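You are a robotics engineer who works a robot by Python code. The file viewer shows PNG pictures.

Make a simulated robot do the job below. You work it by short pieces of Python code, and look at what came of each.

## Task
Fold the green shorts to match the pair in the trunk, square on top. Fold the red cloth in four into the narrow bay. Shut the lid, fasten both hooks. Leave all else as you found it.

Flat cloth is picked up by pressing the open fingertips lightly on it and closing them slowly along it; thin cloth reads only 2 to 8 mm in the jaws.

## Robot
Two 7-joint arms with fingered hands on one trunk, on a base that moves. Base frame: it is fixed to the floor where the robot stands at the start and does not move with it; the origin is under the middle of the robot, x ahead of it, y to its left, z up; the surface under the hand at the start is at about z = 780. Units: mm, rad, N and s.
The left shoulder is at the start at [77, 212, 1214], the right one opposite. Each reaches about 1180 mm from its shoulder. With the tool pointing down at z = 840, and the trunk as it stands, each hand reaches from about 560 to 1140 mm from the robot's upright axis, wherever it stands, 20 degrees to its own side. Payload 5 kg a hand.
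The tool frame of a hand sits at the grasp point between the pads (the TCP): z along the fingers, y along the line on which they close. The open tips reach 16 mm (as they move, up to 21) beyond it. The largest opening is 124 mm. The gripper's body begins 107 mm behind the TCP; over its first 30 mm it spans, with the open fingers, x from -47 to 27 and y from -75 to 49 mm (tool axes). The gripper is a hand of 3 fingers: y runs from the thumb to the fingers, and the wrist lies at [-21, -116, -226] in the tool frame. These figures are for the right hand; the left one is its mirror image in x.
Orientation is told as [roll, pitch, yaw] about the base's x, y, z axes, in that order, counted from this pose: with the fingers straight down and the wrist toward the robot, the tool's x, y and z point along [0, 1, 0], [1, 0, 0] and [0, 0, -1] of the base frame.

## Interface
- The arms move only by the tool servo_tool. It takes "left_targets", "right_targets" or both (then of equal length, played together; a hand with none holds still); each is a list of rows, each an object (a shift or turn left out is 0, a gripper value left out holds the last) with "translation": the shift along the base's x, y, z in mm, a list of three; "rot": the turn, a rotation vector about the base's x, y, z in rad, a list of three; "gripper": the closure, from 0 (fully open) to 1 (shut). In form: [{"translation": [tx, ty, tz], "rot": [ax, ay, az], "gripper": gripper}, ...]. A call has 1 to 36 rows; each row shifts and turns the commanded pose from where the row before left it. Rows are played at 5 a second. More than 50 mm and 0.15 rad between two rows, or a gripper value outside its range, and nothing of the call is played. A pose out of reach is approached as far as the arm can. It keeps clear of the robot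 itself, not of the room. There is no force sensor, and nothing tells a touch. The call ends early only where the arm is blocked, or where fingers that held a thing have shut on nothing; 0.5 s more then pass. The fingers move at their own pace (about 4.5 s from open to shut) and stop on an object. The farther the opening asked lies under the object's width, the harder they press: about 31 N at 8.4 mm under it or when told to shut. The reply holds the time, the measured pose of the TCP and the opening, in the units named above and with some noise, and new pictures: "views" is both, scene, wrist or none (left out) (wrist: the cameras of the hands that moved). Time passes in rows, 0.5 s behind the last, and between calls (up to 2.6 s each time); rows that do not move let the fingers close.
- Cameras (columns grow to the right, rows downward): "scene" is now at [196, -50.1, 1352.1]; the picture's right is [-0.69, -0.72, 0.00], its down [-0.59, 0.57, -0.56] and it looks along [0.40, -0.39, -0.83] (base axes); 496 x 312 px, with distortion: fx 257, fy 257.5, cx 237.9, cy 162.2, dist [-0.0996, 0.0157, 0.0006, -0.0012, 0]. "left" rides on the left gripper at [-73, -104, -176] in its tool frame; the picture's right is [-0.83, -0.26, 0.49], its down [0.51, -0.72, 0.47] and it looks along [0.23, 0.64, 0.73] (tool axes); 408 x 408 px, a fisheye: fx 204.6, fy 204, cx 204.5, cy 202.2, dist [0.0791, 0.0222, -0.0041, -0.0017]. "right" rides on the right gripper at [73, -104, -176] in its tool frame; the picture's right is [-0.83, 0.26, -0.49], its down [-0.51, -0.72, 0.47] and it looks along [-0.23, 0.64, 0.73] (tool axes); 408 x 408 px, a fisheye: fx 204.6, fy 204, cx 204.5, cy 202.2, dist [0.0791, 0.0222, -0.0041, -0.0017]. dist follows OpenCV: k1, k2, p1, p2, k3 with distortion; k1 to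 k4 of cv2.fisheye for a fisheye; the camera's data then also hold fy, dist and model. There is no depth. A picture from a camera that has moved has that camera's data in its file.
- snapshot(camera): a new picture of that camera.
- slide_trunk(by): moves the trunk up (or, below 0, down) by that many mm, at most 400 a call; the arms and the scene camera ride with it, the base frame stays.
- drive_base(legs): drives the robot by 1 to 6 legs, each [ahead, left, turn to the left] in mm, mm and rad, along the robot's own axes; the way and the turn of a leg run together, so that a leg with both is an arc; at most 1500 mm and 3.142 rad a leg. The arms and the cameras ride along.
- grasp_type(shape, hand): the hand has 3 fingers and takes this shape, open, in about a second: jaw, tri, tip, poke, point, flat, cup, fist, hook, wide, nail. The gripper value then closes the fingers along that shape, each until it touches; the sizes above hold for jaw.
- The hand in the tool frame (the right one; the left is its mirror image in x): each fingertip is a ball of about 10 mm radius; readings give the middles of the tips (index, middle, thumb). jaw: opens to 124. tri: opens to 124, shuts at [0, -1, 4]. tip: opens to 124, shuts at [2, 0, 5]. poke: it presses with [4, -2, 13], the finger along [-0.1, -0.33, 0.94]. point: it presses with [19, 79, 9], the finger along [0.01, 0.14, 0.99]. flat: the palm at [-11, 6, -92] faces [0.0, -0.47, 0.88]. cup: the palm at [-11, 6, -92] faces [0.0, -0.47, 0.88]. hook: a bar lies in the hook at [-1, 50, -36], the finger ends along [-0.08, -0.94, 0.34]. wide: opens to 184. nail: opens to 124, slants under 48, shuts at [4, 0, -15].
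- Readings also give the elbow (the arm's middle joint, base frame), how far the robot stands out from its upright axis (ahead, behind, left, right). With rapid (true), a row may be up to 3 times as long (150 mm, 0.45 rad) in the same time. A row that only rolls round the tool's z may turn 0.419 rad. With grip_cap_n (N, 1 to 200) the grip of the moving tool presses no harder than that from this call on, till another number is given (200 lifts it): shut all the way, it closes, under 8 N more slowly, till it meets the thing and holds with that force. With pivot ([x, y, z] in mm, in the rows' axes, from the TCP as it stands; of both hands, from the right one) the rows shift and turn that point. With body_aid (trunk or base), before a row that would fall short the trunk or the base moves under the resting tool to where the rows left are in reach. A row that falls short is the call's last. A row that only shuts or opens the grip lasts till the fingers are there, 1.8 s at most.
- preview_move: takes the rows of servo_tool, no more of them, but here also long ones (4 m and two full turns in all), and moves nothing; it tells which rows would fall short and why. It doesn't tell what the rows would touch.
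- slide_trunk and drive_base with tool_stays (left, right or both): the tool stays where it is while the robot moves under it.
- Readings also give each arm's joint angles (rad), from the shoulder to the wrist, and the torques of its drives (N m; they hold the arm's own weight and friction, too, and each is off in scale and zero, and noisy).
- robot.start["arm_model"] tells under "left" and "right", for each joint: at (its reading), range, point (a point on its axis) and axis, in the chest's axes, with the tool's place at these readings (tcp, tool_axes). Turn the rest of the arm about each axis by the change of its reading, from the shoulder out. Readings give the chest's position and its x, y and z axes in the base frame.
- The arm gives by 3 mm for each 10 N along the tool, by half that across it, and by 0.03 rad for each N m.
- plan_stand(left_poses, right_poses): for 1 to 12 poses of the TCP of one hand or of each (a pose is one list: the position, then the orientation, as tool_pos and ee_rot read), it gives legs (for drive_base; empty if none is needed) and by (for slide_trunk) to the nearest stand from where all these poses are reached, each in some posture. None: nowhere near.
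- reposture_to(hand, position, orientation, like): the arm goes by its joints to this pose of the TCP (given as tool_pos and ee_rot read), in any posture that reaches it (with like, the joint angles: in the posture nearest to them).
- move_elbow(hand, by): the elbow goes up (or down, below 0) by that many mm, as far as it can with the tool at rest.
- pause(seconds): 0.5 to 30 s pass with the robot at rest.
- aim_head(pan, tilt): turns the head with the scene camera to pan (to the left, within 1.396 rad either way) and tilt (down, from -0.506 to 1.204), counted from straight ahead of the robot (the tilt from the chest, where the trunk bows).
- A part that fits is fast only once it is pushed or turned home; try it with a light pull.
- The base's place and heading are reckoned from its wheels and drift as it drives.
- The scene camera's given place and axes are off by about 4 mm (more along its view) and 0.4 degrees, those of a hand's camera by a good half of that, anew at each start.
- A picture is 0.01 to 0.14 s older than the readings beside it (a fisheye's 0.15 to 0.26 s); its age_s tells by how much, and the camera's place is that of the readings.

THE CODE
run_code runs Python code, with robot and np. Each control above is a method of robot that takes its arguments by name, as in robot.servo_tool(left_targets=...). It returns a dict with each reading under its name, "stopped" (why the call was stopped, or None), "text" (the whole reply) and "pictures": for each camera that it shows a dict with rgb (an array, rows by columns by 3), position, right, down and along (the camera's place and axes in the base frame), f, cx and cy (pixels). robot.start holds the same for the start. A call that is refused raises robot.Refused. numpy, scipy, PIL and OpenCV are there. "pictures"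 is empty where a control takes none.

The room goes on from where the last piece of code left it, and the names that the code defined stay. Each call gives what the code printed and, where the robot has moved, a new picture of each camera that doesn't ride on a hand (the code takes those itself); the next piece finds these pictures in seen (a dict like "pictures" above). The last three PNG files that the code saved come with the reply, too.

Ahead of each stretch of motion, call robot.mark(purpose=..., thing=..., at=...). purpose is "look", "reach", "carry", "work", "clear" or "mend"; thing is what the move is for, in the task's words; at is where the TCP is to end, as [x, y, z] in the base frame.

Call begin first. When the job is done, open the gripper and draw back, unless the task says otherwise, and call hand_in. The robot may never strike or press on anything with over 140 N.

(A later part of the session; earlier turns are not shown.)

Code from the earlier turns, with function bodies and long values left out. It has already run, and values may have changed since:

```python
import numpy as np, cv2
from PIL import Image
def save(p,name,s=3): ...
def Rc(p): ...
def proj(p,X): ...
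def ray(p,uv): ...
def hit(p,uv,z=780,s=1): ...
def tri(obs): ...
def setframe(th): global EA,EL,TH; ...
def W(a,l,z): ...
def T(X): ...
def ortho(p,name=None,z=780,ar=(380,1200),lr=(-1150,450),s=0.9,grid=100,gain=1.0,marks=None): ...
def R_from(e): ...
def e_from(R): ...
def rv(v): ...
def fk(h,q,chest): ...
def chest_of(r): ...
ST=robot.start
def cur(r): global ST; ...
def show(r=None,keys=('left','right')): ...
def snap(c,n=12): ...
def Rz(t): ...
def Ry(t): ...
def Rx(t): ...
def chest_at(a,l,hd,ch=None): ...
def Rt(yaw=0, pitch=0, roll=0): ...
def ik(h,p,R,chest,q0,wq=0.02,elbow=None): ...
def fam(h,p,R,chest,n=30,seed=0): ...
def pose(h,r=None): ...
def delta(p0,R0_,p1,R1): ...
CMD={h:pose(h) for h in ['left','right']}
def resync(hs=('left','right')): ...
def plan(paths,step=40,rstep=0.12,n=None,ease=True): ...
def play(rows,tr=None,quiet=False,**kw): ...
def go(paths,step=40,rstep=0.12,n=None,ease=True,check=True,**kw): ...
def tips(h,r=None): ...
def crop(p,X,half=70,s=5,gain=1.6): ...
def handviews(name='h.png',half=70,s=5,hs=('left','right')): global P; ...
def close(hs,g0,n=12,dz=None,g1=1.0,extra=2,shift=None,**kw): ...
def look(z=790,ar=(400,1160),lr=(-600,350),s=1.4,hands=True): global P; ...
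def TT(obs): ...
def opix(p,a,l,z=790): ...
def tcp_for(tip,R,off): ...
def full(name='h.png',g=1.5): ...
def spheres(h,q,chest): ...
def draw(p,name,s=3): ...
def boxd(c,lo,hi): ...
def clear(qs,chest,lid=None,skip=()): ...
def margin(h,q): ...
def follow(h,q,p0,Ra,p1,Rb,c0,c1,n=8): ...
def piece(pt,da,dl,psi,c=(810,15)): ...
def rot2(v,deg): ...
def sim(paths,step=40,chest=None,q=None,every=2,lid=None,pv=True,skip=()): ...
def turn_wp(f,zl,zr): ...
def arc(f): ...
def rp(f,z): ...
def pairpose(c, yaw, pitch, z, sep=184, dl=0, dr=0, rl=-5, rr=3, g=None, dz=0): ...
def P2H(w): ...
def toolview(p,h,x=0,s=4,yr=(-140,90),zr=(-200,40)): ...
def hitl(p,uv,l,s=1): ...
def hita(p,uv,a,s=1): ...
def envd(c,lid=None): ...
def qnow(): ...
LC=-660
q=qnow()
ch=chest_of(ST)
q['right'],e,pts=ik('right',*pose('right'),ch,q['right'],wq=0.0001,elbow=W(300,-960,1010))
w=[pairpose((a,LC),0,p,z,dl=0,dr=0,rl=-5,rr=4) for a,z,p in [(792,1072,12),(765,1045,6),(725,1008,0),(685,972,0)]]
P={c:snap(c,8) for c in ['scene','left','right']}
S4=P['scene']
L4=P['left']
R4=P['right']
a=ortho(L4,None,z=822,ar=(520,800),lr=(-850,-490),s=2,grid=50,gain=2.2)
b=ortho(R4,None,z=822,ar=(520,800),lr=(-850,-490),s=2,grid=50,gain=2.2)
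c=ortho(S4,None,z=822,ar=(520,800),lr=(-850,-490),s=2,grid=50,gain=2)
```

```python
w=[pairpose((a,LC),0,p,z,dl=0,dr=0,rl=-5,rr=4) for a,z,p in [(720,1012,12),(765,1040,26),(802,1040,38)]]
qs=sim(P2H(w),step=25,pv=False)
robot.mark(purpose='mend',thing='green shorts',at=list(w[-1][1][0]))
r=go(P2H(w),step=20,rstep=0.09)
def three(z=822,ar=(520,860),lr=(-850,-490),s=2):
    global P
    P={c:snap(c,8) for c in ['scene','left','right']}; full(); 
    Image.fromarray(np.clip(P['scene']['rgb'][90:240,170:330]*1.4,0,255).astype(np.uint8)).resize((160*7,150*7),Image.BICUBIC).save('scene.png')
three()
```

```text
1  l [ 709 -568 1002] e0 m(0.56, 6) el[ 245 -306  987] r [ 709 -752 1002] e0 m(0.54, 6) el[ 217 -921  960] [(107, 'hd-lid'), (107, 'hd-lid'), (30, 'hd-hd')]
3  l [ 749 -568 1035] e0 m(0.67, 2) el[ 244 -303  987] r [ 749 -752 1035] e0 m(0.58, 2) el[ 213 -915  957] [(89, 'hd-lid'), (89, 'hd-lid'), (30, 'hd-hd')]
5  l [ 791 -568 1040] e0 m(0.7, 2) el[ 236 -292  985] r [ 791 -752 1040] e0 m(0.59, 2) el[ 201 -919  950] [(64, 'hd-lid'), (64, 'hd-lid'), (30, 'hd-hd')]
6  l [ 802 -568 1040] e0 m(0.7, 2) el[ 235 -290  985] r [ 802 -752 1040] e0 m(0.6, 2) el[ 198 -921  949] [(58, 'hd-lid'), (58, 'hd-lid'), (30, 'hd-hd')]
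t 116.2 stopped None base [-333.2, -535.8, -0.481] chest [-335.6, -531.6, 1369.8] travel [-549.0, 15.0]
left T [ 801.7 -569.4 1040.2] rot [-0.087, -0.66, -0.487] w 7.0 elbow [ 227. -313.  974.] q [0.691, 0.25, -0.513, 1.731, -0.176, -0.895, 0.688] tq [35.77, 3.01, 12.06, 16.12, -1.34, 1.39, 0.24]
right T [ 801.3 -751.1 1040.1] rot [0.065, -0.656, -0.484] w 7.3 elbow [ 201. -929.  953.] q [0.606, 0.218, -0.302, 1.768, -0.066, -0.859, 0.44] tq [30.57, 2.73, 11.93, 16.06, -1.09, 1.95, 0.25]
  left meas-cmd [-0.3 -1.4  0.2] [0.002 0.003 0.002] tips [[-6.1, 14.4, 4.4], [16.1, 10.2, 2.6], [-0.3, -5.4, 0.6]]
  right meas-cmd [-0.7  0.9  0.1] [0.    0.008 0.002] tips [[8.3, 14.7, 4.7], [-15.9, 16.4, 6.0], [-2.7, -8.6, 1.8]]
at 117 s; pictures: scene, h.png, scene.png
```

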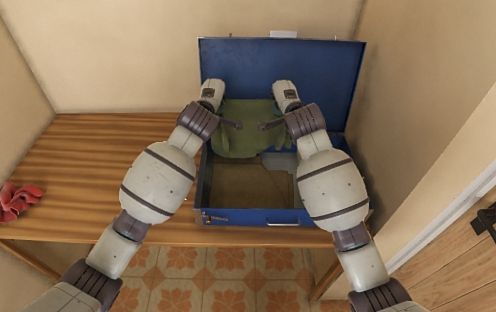

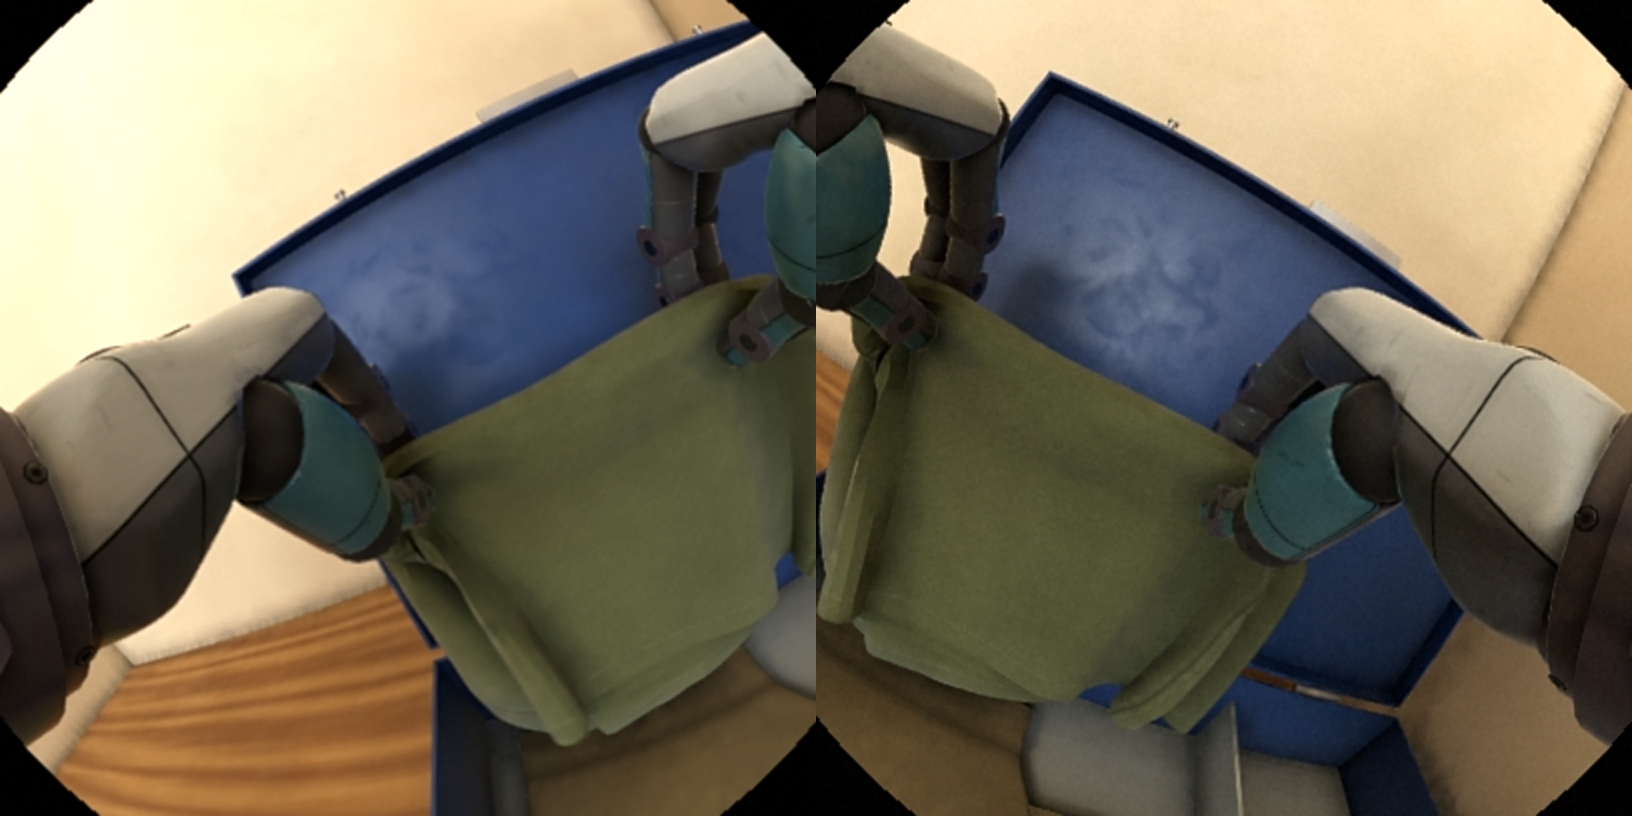

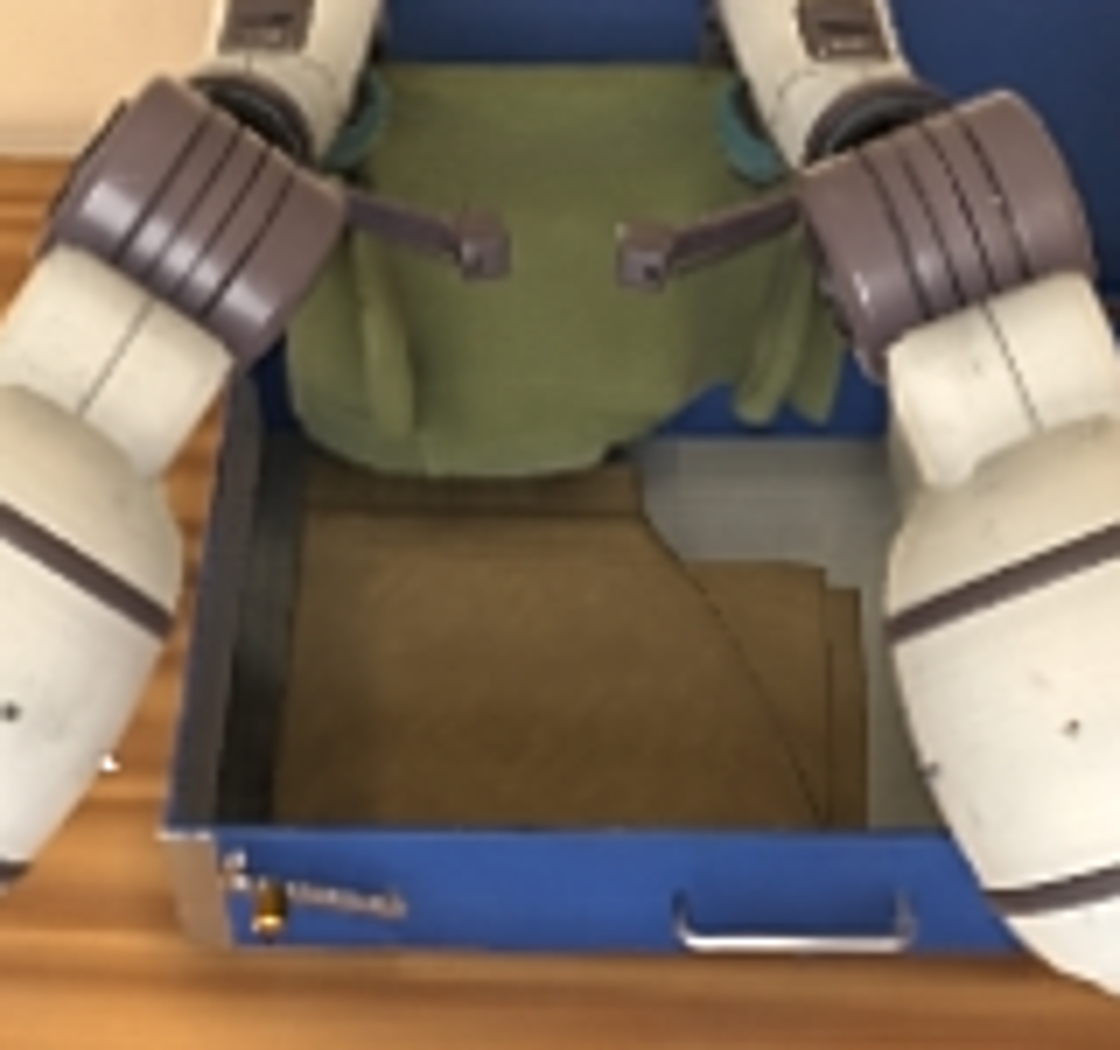

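```python
def sc(u,v): return (P['scene'],((u+.5)/7-.5+170,(v+.5)/7-.5+90),1)
print('inner',TT([sc(392,435),(P['left'],(567,742),2),(P['right'],(22,620),2)]))
print('outer',TT([sc(757,420),(P['right'],(314,727),2)]),'outer2',TT([sc(812,420),(P['right'],(364,732),2)]))
print('inner leg corner',TT([sc(428,475),(P['left'],(605,733),2),(P['right'],(50,648),2)]))
```

```text
inner (array([ 753., -581.,  864.]), [7.5, 4.0, 5.0])
outer (array([ 759., -770.,  880.]), [3.5, 3.5]) outer2 (array([ 761., -800.,  883.]), [6.7, 6.7])
inner leg corner (array([ 767., -598.,  825.]), [4.6, 4.0, 0.7])
at 117 s; pictures: none, as the robot has not moved
```

```python
robot.mark(purpose='carry',thing='green shorts',at=list(W(580,LC-92,852)))
w=[pairpose((a,LC),0,p,z,dl=0,dr=0,rl=-5,rr=4) for a,z,p in [(798,1005,38),(775,988,38),(725,976,36),(685,960,32)]]
r=go(P2H(w),step=18,rstep=0.09)
three()
```

```text
t 119.3 stopped None base [-333.2, -535.8, -0.481] chest [-335.8, -531.8, 1369.5] travel [-549.0, 15.0]
left T [ 684.8 -569.5  960.9] rot [-0.089, -0.558, -0.485] w 6.8 elbow [ 130. -290.  931.] q [0.466, 0.3, -0.527, 1.939, -0.223, -0.977, 0.723] tq [26.95, 5.4, 10.48, 16.46, -1.12, 0.88, 0.21]
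right T [ 684.8 -751.8  960.6] rot [0.065, -0.558, -0.485] w 7.3 elbow [  92. -940.  912.] q [0.358, 0.237, -0.288, 1.972, -0.103, -0.918, 0.45] tq [21.12, 4.28, 10.2, 15.04, -0.81, 1.6, -0.07]
  left meas-cmd [-0.2 -1.5  0.9] [-0.001  0.001  0.003] tips [[-6.1, 14.4, 4.4], [16.1, 10.2, 2.6], [-0.3, -5.4, 0.6]]
  right meas-cmd [-0.2  0.2  0.6] [-0.003  0.002  0.001] tips [[8.3, 14.7, 4.7], [-15.9, 16.4, 6.0], [-2.7, -8.6, 1.8]]
at 120 s; pictures: scene, h.png, scene.png
```

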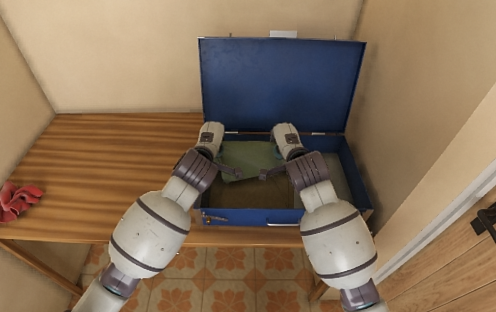

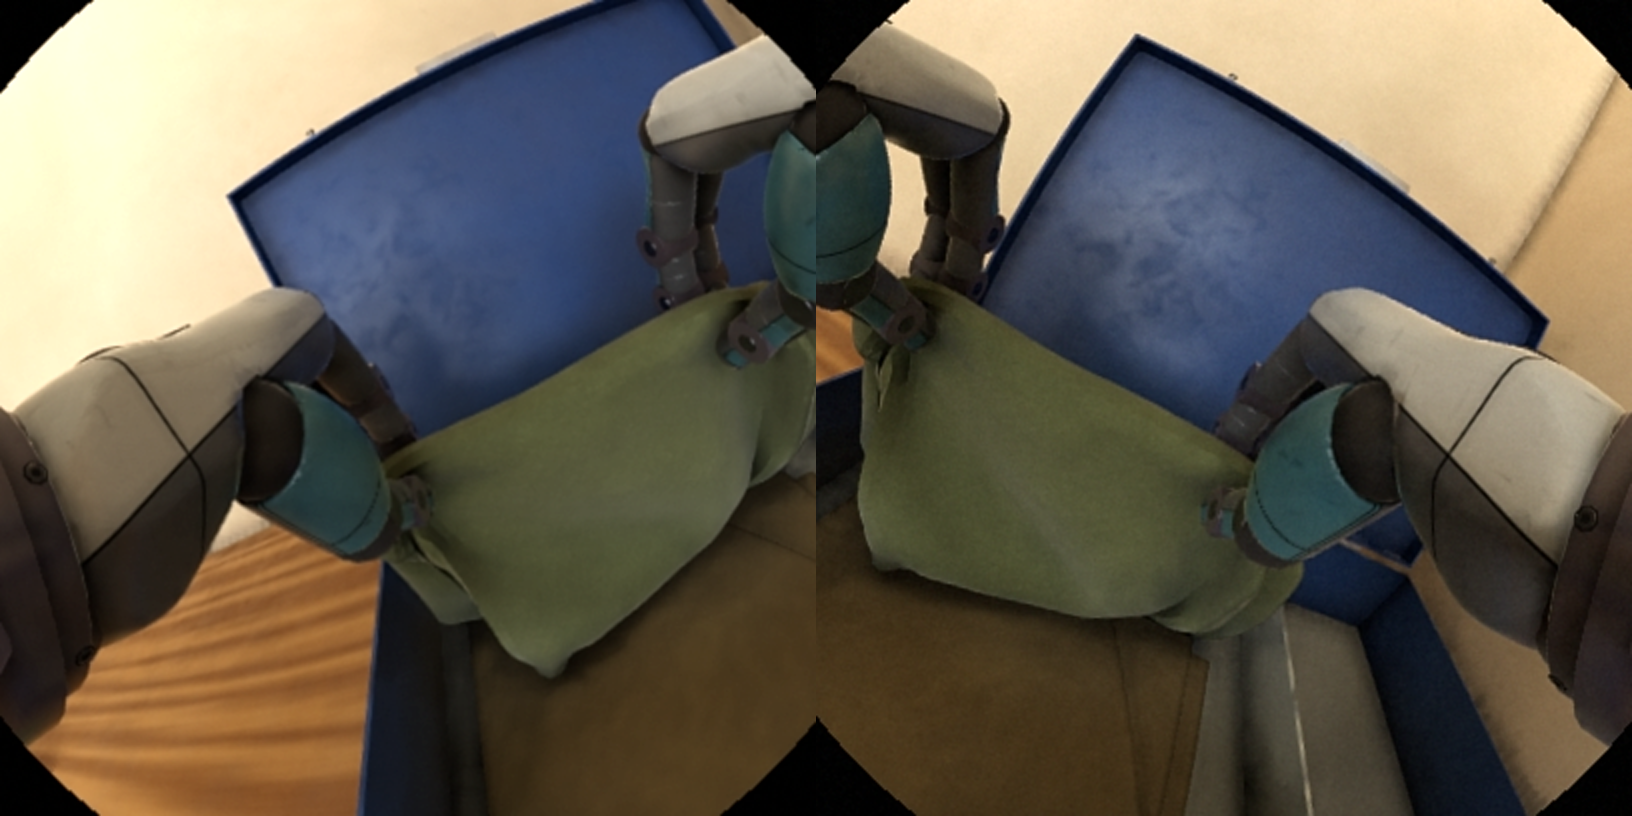

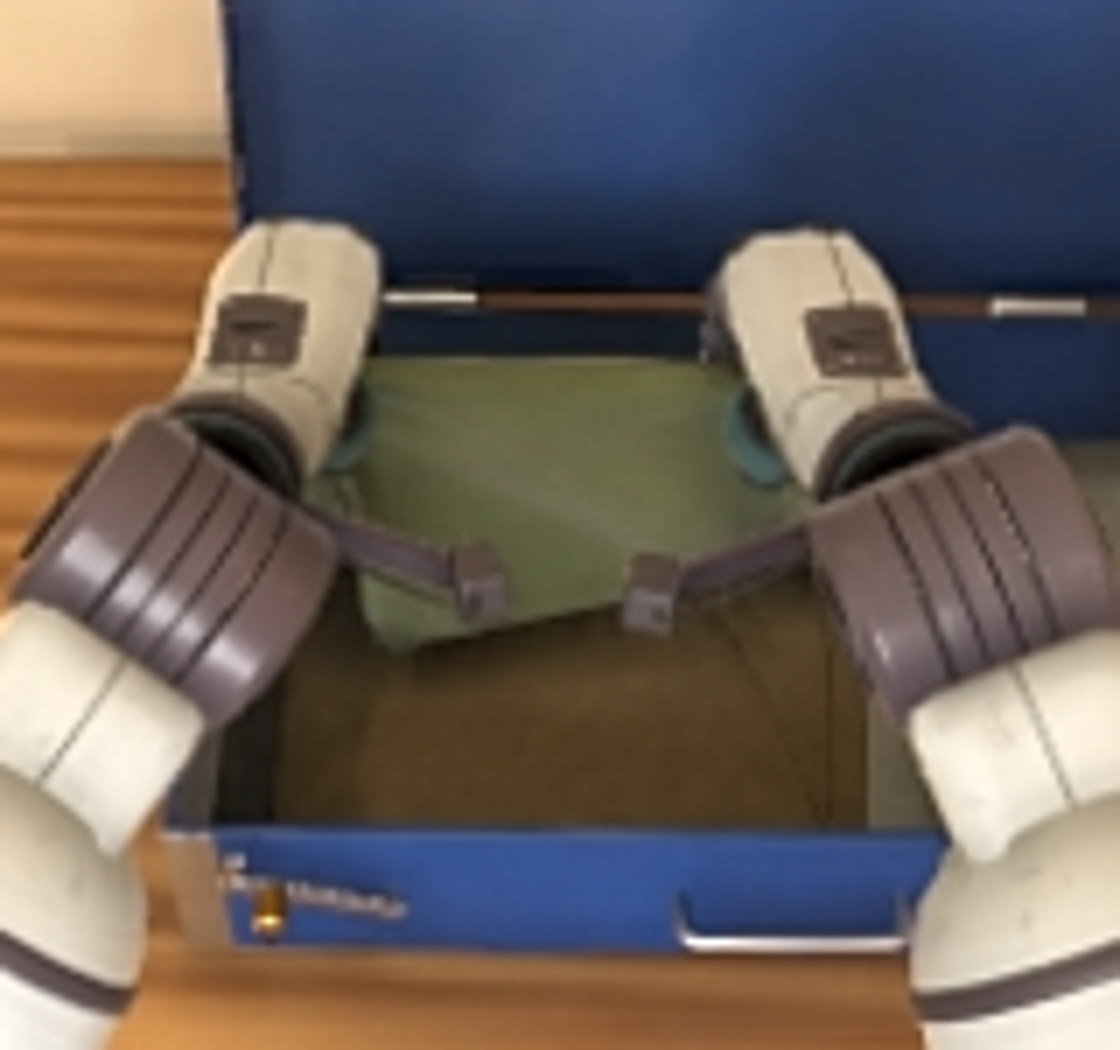

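```python
THUMB=[(-22,10),(-38,-20),(-52,-40),(-63,-60),(-67,-100),(-78,-125),(-110,-160)]
def thumbclear(p,R,op=0):
    return round(min(boxd(T(p+R@np.array([0,y-op*max(0,(z+100)/110),z])),(498,-1015,780),(507,-483,888)) for y,z in THUMB))
w=[pairpose((a,LC),0,p,z,dl=0,dr=0,rl=-5,rr=4) for a,z,p in [(640,945,24),(598,922,14),(580,895,8)]]
for x in w: print(thumbclear(*x[0][:2]))
r=go(P2H(w),step=16,rstep=0.08)
three()
```

```text
100
66
39
t 121.9 stopped None base [-333.2, -535.8, -0.481] chest [-335.8, -531.6, 1370.0] travel [-549.0, 15.0]
left T [ 580.3 -569.4  895.2] rot [-0.087, -0.138, -0.489] w 4.6 elbow [ 110. -282.  927.] q [0.421, 0.318, -0.532, 2.032, 0.03, -1.368, 0.653] tq [24.8, 4.22, 9.99, 15.84, -0.76, 0.73, 0.19]
right T [ 579.6 -751.9  895.4] rot [0.072, -0.136, -0.485] w 7.3 elbow [  70. -955.  911.] q [0.309, 0.269, -0.298, 2.066, 0.075, -1.349, 0.429] tq [19.09, 4.51, 10.86, 15.45, -0.84, 1.19, 0.01]
  left meas-cmd [ 0.3 -1.4  0.2] [ 0.001  0.001 -0.   ] tips [[-11.0, 13.6, 5.1], [16.1, 10.2, 2.6], [-2.9, -4.9, 2.2]]
  right meas-cmd [-0.4  0.1  0.4] [0.004 0.002 0.004] tips [[8.0, 13.8, 4.8], [-15.9, 15.2, 5.0], [-2.2, -10.0, 2.2]]
at 122 s; pictures: scene, h.png, scene.png
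```

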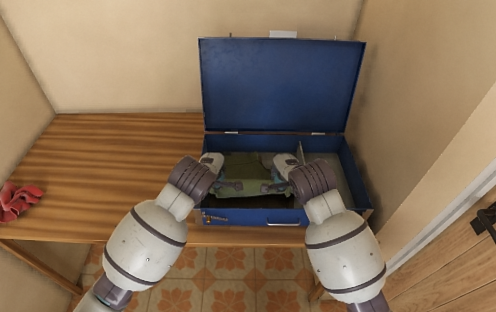

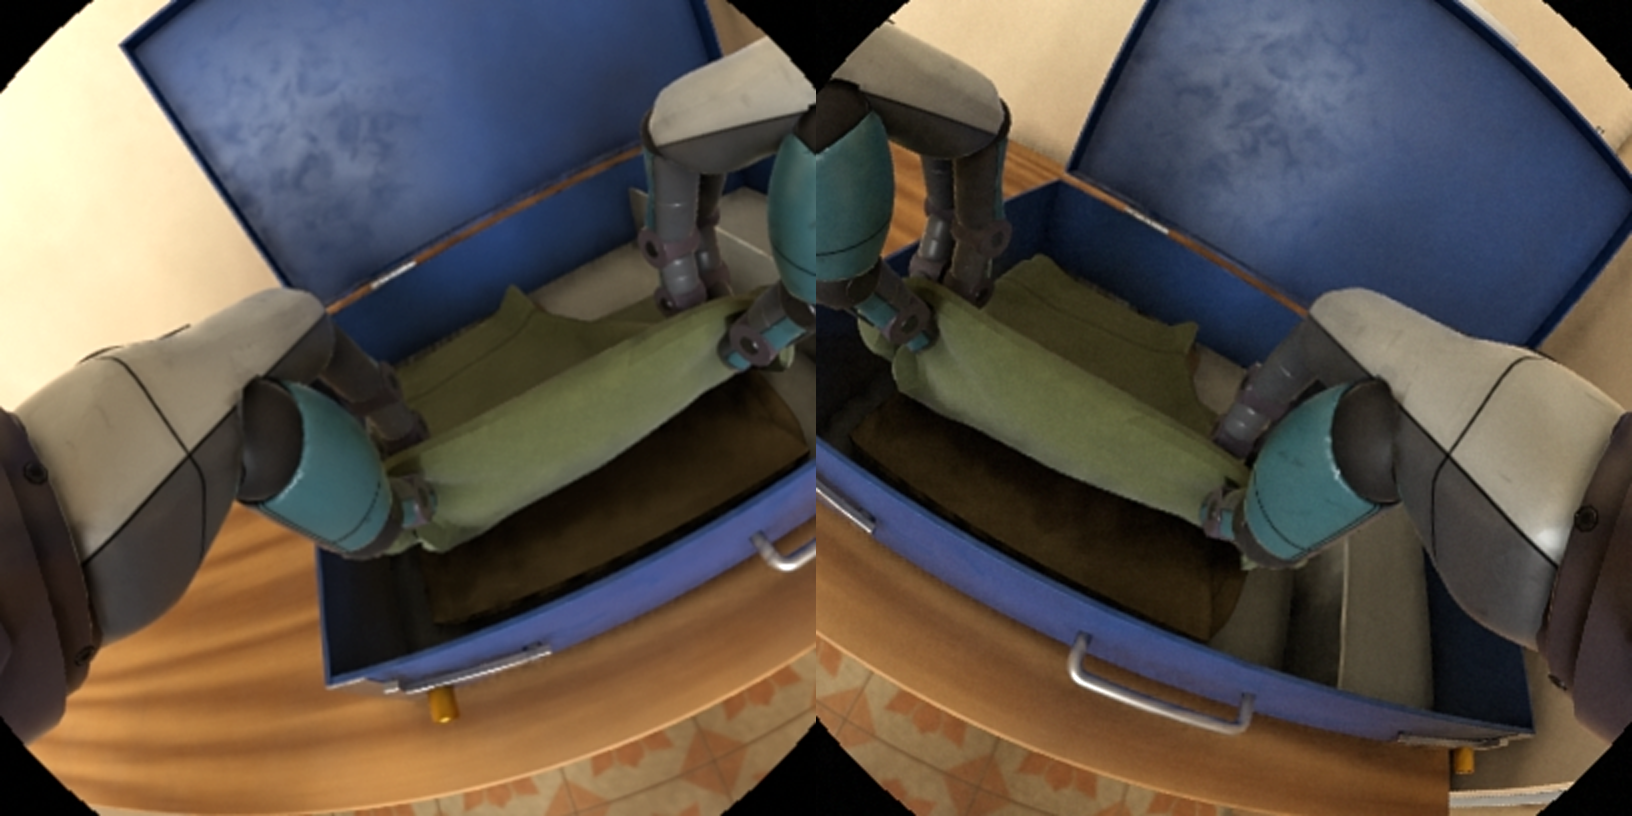

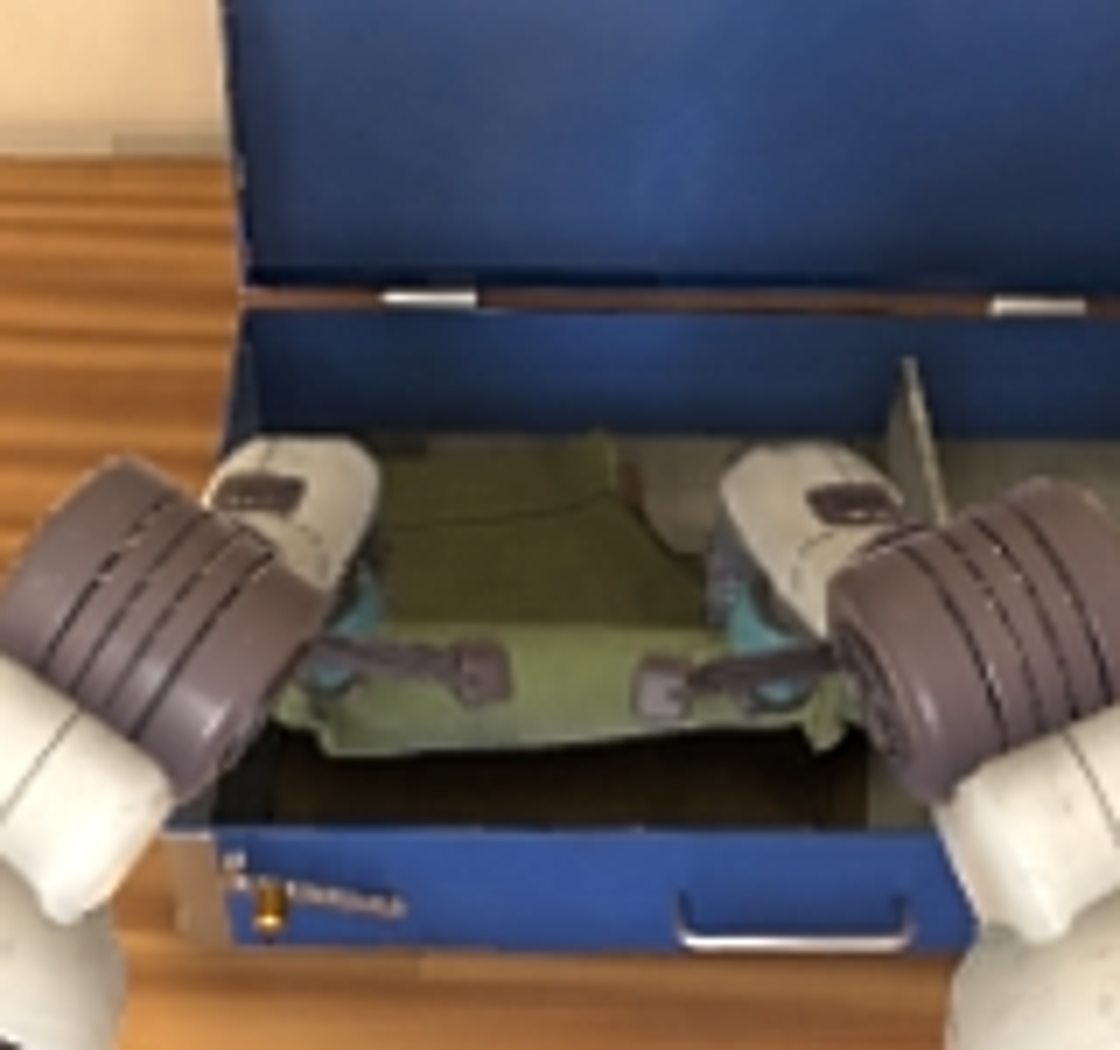

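```python
w=[pairpose((a,LC),0,p,z,dl=0,dr=0,rl=-5,rr=4) for a,z,p in [(574,868,12)]]
print(thumbclear(*w[0][0][:2]),thumbclear(*w[0][0][:2],op=10))
w=[pairpose((a,LC),0,p,z,dl=0,dr=0,rl=-5,rr=4) for a,z,p in [(574,870,10)]]
print(thumbclear(*w[0][0][:2]),thumbclear(*w[0][0][:2],op=12))
r=go(P2H(w),step=9)
robot.mark(purpose='clear',thing='green shorts',at=list(W(575,LC-100,950)))
r=play({'left':[{'gripper':0.74}],'right':[{'gripper':0.74}]},quiet=True); print(r['left_grip_width'],r['right_grip_width'])
w=[pairpose((a,LC),0,p,z,dl=0,dr=0,rl=-5,rr=4,sep=s) for a,z,p,s in [(566,900,10,184),(552,925,8,186),(570,965,5,200)]]
print([thumbclear(*x[0][:2],op=12) for x in w])
r=go(P2H(w),step=18)
three()
```

```text
11 7
15 11
t 123.2 stopped None base [-333.2, -535.8, -0.481] chest [-336.1, -531.8, 1370.0] travel [-549.0, 15.0]
left T [ 573.6 -569.3  871.3] rot [-0.08, -0.173, -0.487] w 4.6 elbow [  88. -279.  921.] q [0.372, 0.325, -0.543, 2.021, -0.028, -1.288, 0.67] tq [21.61, 5.7, 9.62, 15.91, -0.94, 0.85, 0.14]
right T [ 574.3 -751.4  871. ] rot [0.07, -0.173, -0.484] w 7.3 elbow [  45. -957.  907.] q [0.257, 0.272, -0.304, 2.054, 0.038, -1.251, 0.438] tq [17.28, 4.98, 11.21, 16.14, -0.76, 1.34, 0.15]
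  left meas-cmd [-0.4 -1.3  1.3] [ 0.007 -0.002  0.003] tips [[-10.2, 13.5, 5.6], [16.1, 10.2, 2.6], [-2.9, -4.9, 2.2]]
  right meas-cmd [0.3 0.6 1. ] [0.001 0.001 0.005] tips [[8.0, 13.8, 4.8], [-15.9, 15.2, 5.0], [-2.2, -10.0, 2.2]]
33.2 33.2
[25, 26, 71]
t 126.3 stopped None base [-333.2, -535.8, -0.481] chest [-336.0, -531.8, 1369.8] travel [-549.0, 15.0]
left T [ 569.5 -561.6  965.5] rot [-0.087, -0.084, -0.487] w 32.7 elbow [ 146. -286.  939.] q [0.501, 0.307, -0.489, 2.122, 0.12, -1.578, 0.62] tq [26.01, 5.1, 9.93, 14.42, -0.68, 1.14, 0.2]
right T [ 569.3 -760.1  966.2] rot [0.075, -0.084, -0.487] w 32.9 elbow [ 111. -955.  921.] q [0.4, 0.265, -0.262, 2.157, 0.148, -1.574, 0.412] tq [20.51, 5.18, 10.14, 14.32, -0.5, 1.27, 0.13]
  left meas-cmd [-0.5 -1.6  0.5] [0.002 0.003 0.002] tips [[-8.8, 25.3, 5.0], [15.5, 26.1, 4.8], [0.5, -27.7, 4.4]]
  right meas-cmd [-0.7 -0.1  1.2] [0.006 0.    0.002] tips [[8.7, 25.8, 4.7], [-15.0, 26.2, 4.3], [-0.3, -27.2, 4.0]]
at 126 s; pictures: scene, h.png, scene.png
```

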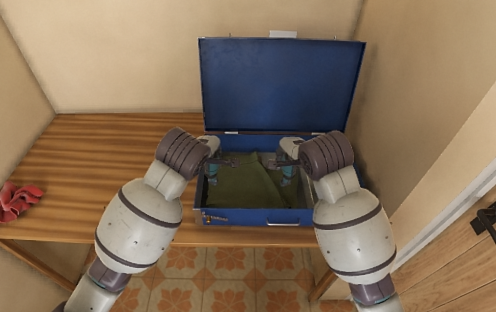

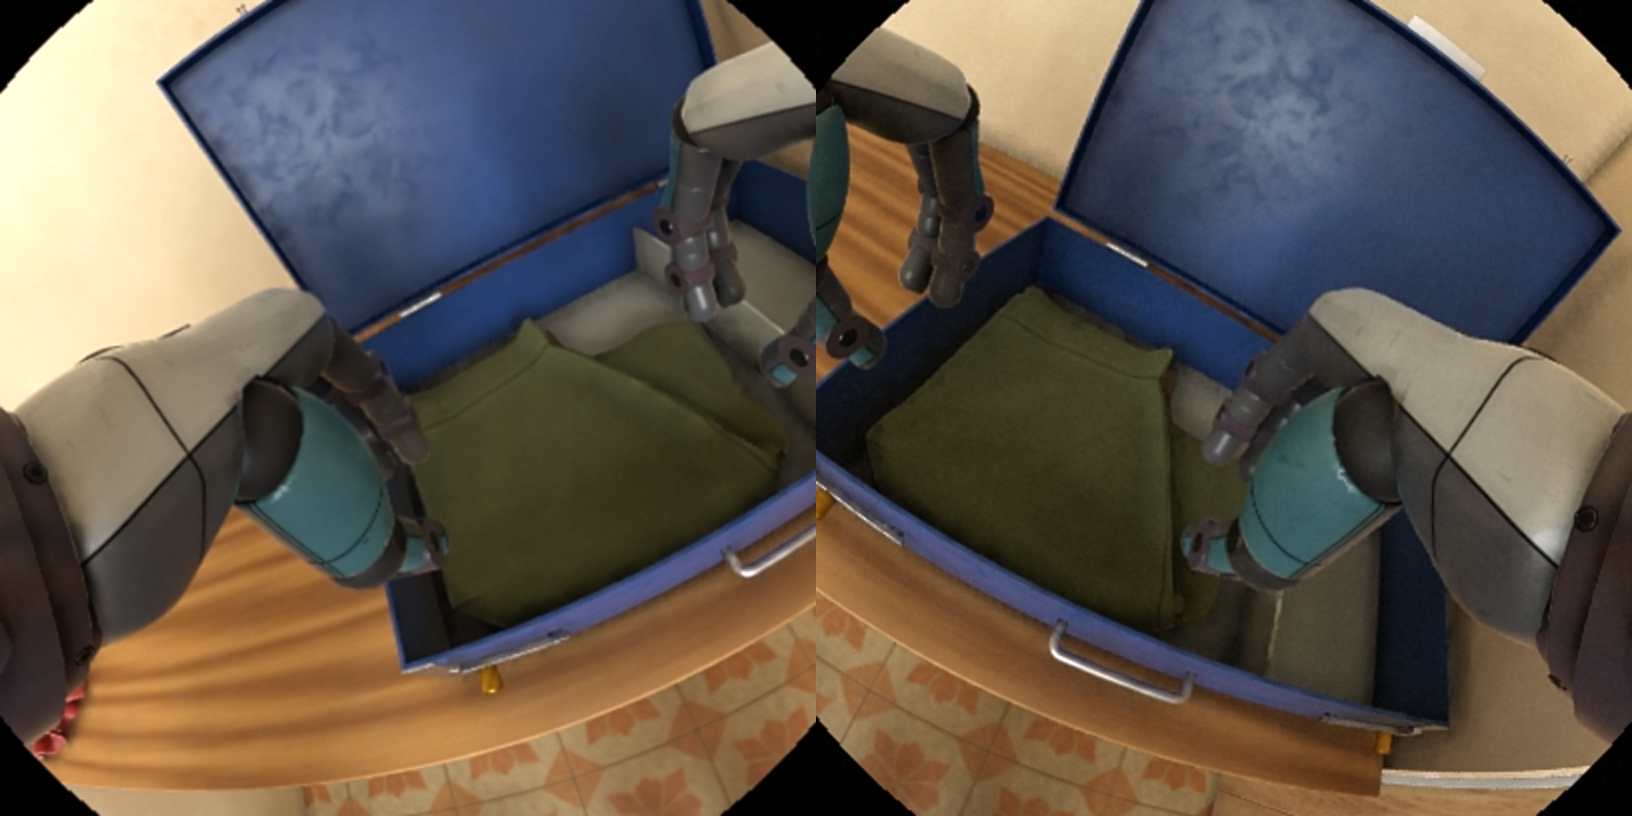

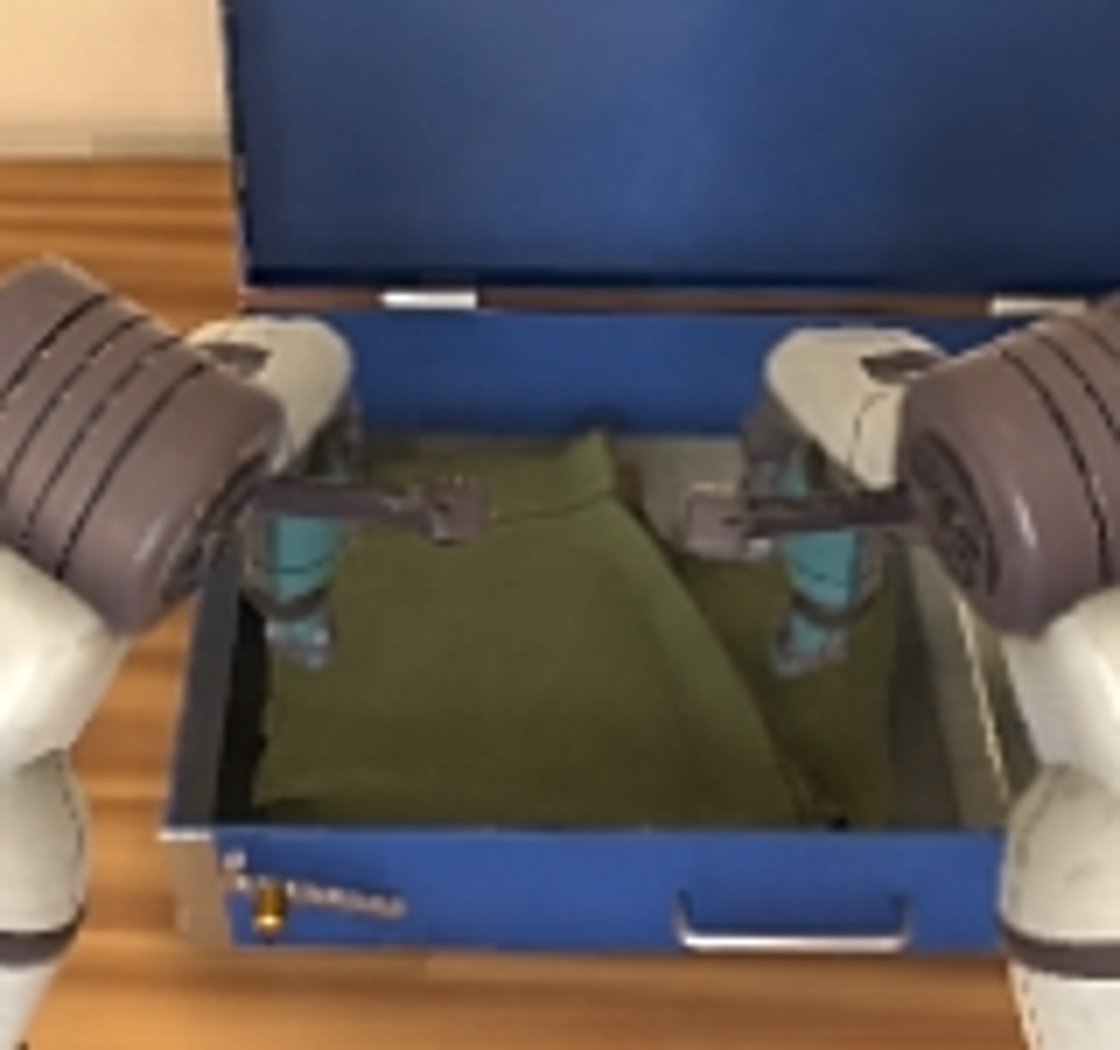

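```python
P5=dict(P)
model=[(792,-522),(792,-710),(752,-712),(721,-733),(721,-806),(702,-806),(702,-823),(548,-808),(533,-790),(541,-524)]
def outline(im,poly,ar,lr,s,col=(255,200,0)):
    pts=np.array([[(lr[1]-l)*s,(ar[1]-a)*s] for a,l in poly]).astype(np.int32); cv2.polylines(im,[pts],True,col,1); return im
ar=(480,860);lr=(-870,-480)
ims=[outline(ortho(P[c],None,z=838,ar=ar,lr=lr,s=1.8,grid=50,gain=2.3),model,ar,lr,1.8) for c in ['left','right']]
Image.fromarray(np.hstack(ims)).save('o1.png')
print('waist corner',TT([sc(600,428),(P['left'],(528,318),2),(P['right'],(1171-816,349),2)]))
print('seam end',TT([sc(612,492),(P['left'],(548,342),2),(P['right'],(1160-816,379),2)]))
print('front right',TT([(P['left'],(783,452),2),(P['right'],(1172-816,628),2)]))
print('front left',TT([sc(255,800),(P['left'],(455,608),2),(P['right'],(868-816,440),2)]))
```

```text
waist corner (array([ 768., -694.,  858.]), [8.3, 4.0, 4.8])
seam end (array([ 734., -698.,  846.]), [6.9, 2.1, 5.1])
front right (array([ 522., -787.,  856.]), [3.6, 3.6])
front left (array([ 544., -525.,  836.]), [6.7, 4.5, 2.4])
at 126 s; pictures: o1.png
```

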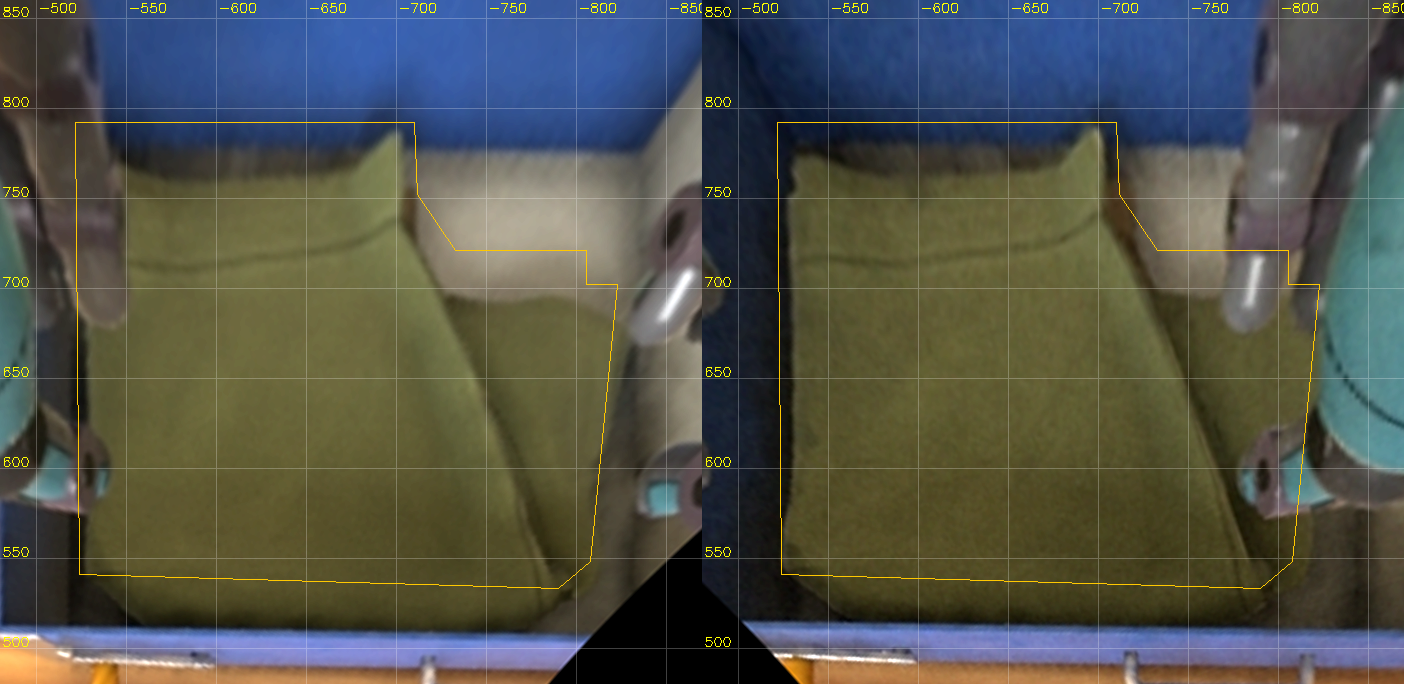

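```python
RLp=Rt(-14,0,-2); RRp=Rt(16,0,2)
paths={'left':[(W(630,-570,915),Rt(-10,2,-3),0.47),(W(640,-572,842),RLp,0.47)],'right':[(W(630,-725,915),Rt(12,2,3),0.47),(W(640,-716,842),RRp,0.47)]}
qs=sim(paths,step=25,pv=False)
robot.mark(purpose='work',thing='green shorts',at=list(W(658,-716,836)))
r=go(paths,step=20)
print(tips('left'),tips('right'))
three()
```

```text
1  l [ 602 -565  949] e0 m(0.5, 4) el[ 168 -279  951] r [ 602 -742  949] e0 m(0.47, 4) el[ 136 -949  928] [(117, 'hd-tl'), (129, 'hd-tf'), (37, 'hd-hd')]
3  l [ 628 -570  919] e0 m(0.58, 6) el[ 183 -280  958] r [ 628 -726  919] e0 m(0.56, 6) el[ 155 -945  934] [(97, 'hd-tl'), (116, 'hd-tf'), (35, 'hd-hd')]
5  l [ 637 -571  880] e0 m(0.65, 6) el[ 179 -285  954] r [ 638 -719  880] e0 m(0.62, 6) el[ 152 -934  931] [(73, 'hd-tl'), (95, 'hd-tf'), (33, 'hd-hd')]
7  l [ 640 -572  842] e0 m(0.7, 2) el[ 173 -289  950] r [ 640 -716  842] e0 m(0.61, 2) el[ 145 -927  927] [(54, 'hd-tl'), (76, 'fa-tf'), (33, 'hd-hd')]
t 128.6 stopped None base [-333.2, -535.8, -0.481] chest [-335.8, -531.8, 1369.8] travel [-549.0, 15.0]
left T [ 640.5 -572.5  842.5] rot [-0.033, -0.002, -0.731] w 63.2 elbow [ 175. -285.  952.] q [0.574, 0.312, -0.559, 1.747, 0.286, -1.288, 0.377] tq [29.92, 4.83, 11.79, 16.38, -0.37, 1.07, 0.24]
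right T [ 639.6 -715.8  842.8] rot [0.042, 0.0, -0.211] w 63.5 elbow [ 149. -945.  933.] q [0.49, 0.255, -0.367, 1.766, 0.3, -1.311, 0.173] tq [25.35, 3.84, 10.2, 15.07, -0.21, 1.18, 0.14]
  left meas-cmd [ 0.5 -0.5  0.5] [ 0.    -0.003  0.002] tips [[-9.7, 42.0, 5.3], [15.5, 42.7, 5.3], [0.2, -42.9, 3.9]]
  right meas-cmd [-0.4  0.2  0.8] [ 0.007 -0.001 -0.002] tips [[9.3, 41.7, 5.4], [-15.6, 43.2, 4.1], [0.0, -43.7, 3.7]]
[array([ 679. , -592.2,  837.6]), array([ 685.7, -567.9,  836.8]), array([ 598.9, -562.1,  838.5])] [array([ 677.1, -695.2,  837.8]), array([ 685.4, -718.8,  838. ]), array([ 597.5, -727.6,  839.1])]
at 129 s; pictures: scene, h.png, scene.png
```

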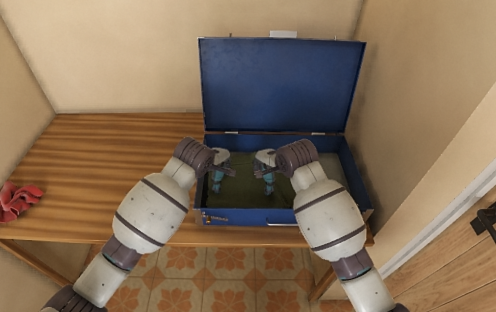

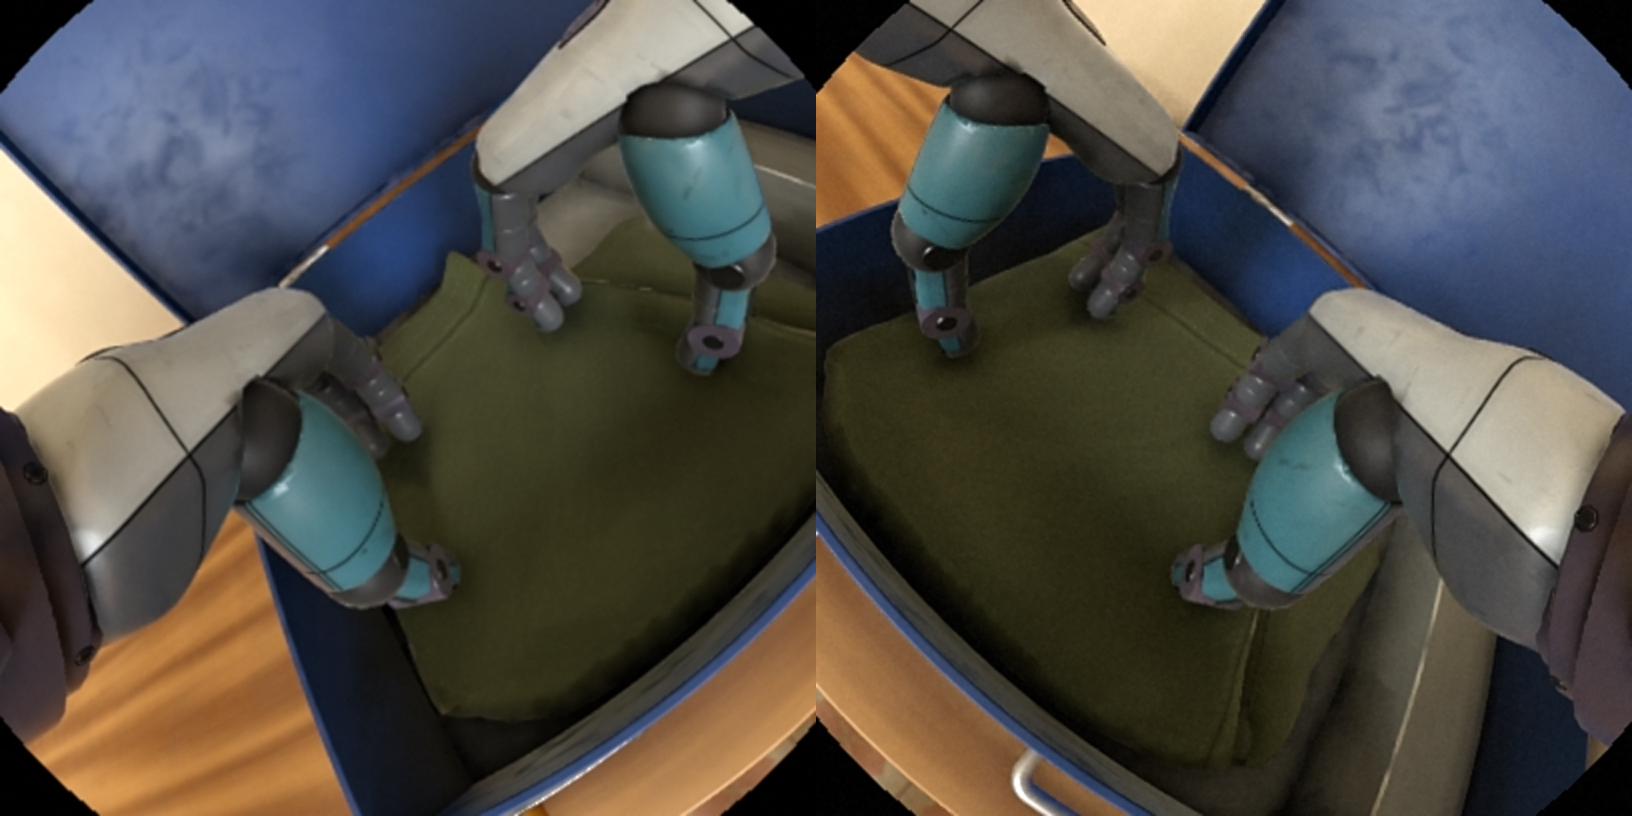

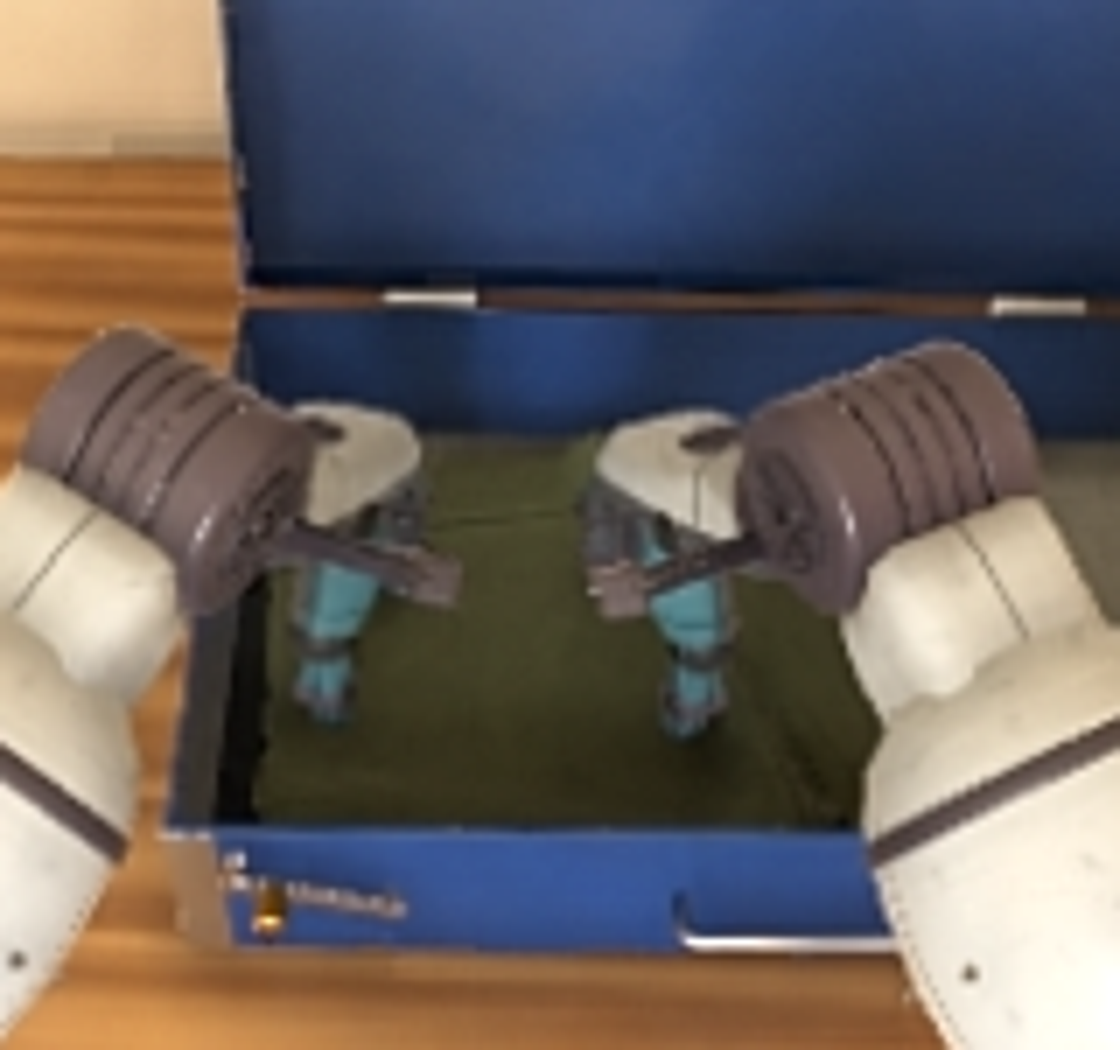

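```python
def dev(h): return T(pose(h)[0])-T(CMD[h][0])
def pressdown(hs,want=3.0,stepz=6,zmin=790,bias=0.5):
    for i in range(10):
        rows={}
        for h in hs:
            d=dev(h)[2]-bias
            if d<want-0.7 and CMD[h][0][2]>zmin:
                rows[h]=[{'translation':[0,0,-float(stepz if d<0.7 else min(stepz,(want-d)*1.3))]}]
        if not rows: break
        r=play(rows,quiet=True); print({h:(round(CMD[h][0][2],1),round(dev(h)[2],1)) for h in hs})
        if r['stopped']: break
pressdown(['left','right'],want=3.0,stepz=7,zmin=805)
```

```text
{'left': (np.float64(835.0), np.float64(0.9)), 'right': (np.float64(835.0), np.float64(1.6))}
{'left': (np.float64(828.0), np.float64(1.0)), 'right': (np.float64(832.5), np.float64(0.8))}
{'left': (np.float64(821.0), np.float64(1.9)), 'right': (np.float64(825.5), np.float64(2.0))}
{'left': (np.float64(818.9), np.float64(3.5)), 'right': (np.float64(823.5), np.float64(2.6))}
{'left': (np.float64(818.9), np.float64(3.6)), 'right': (np.float64(822.3), np.float64(3.5))}
at 132 s; pictures: scene
```

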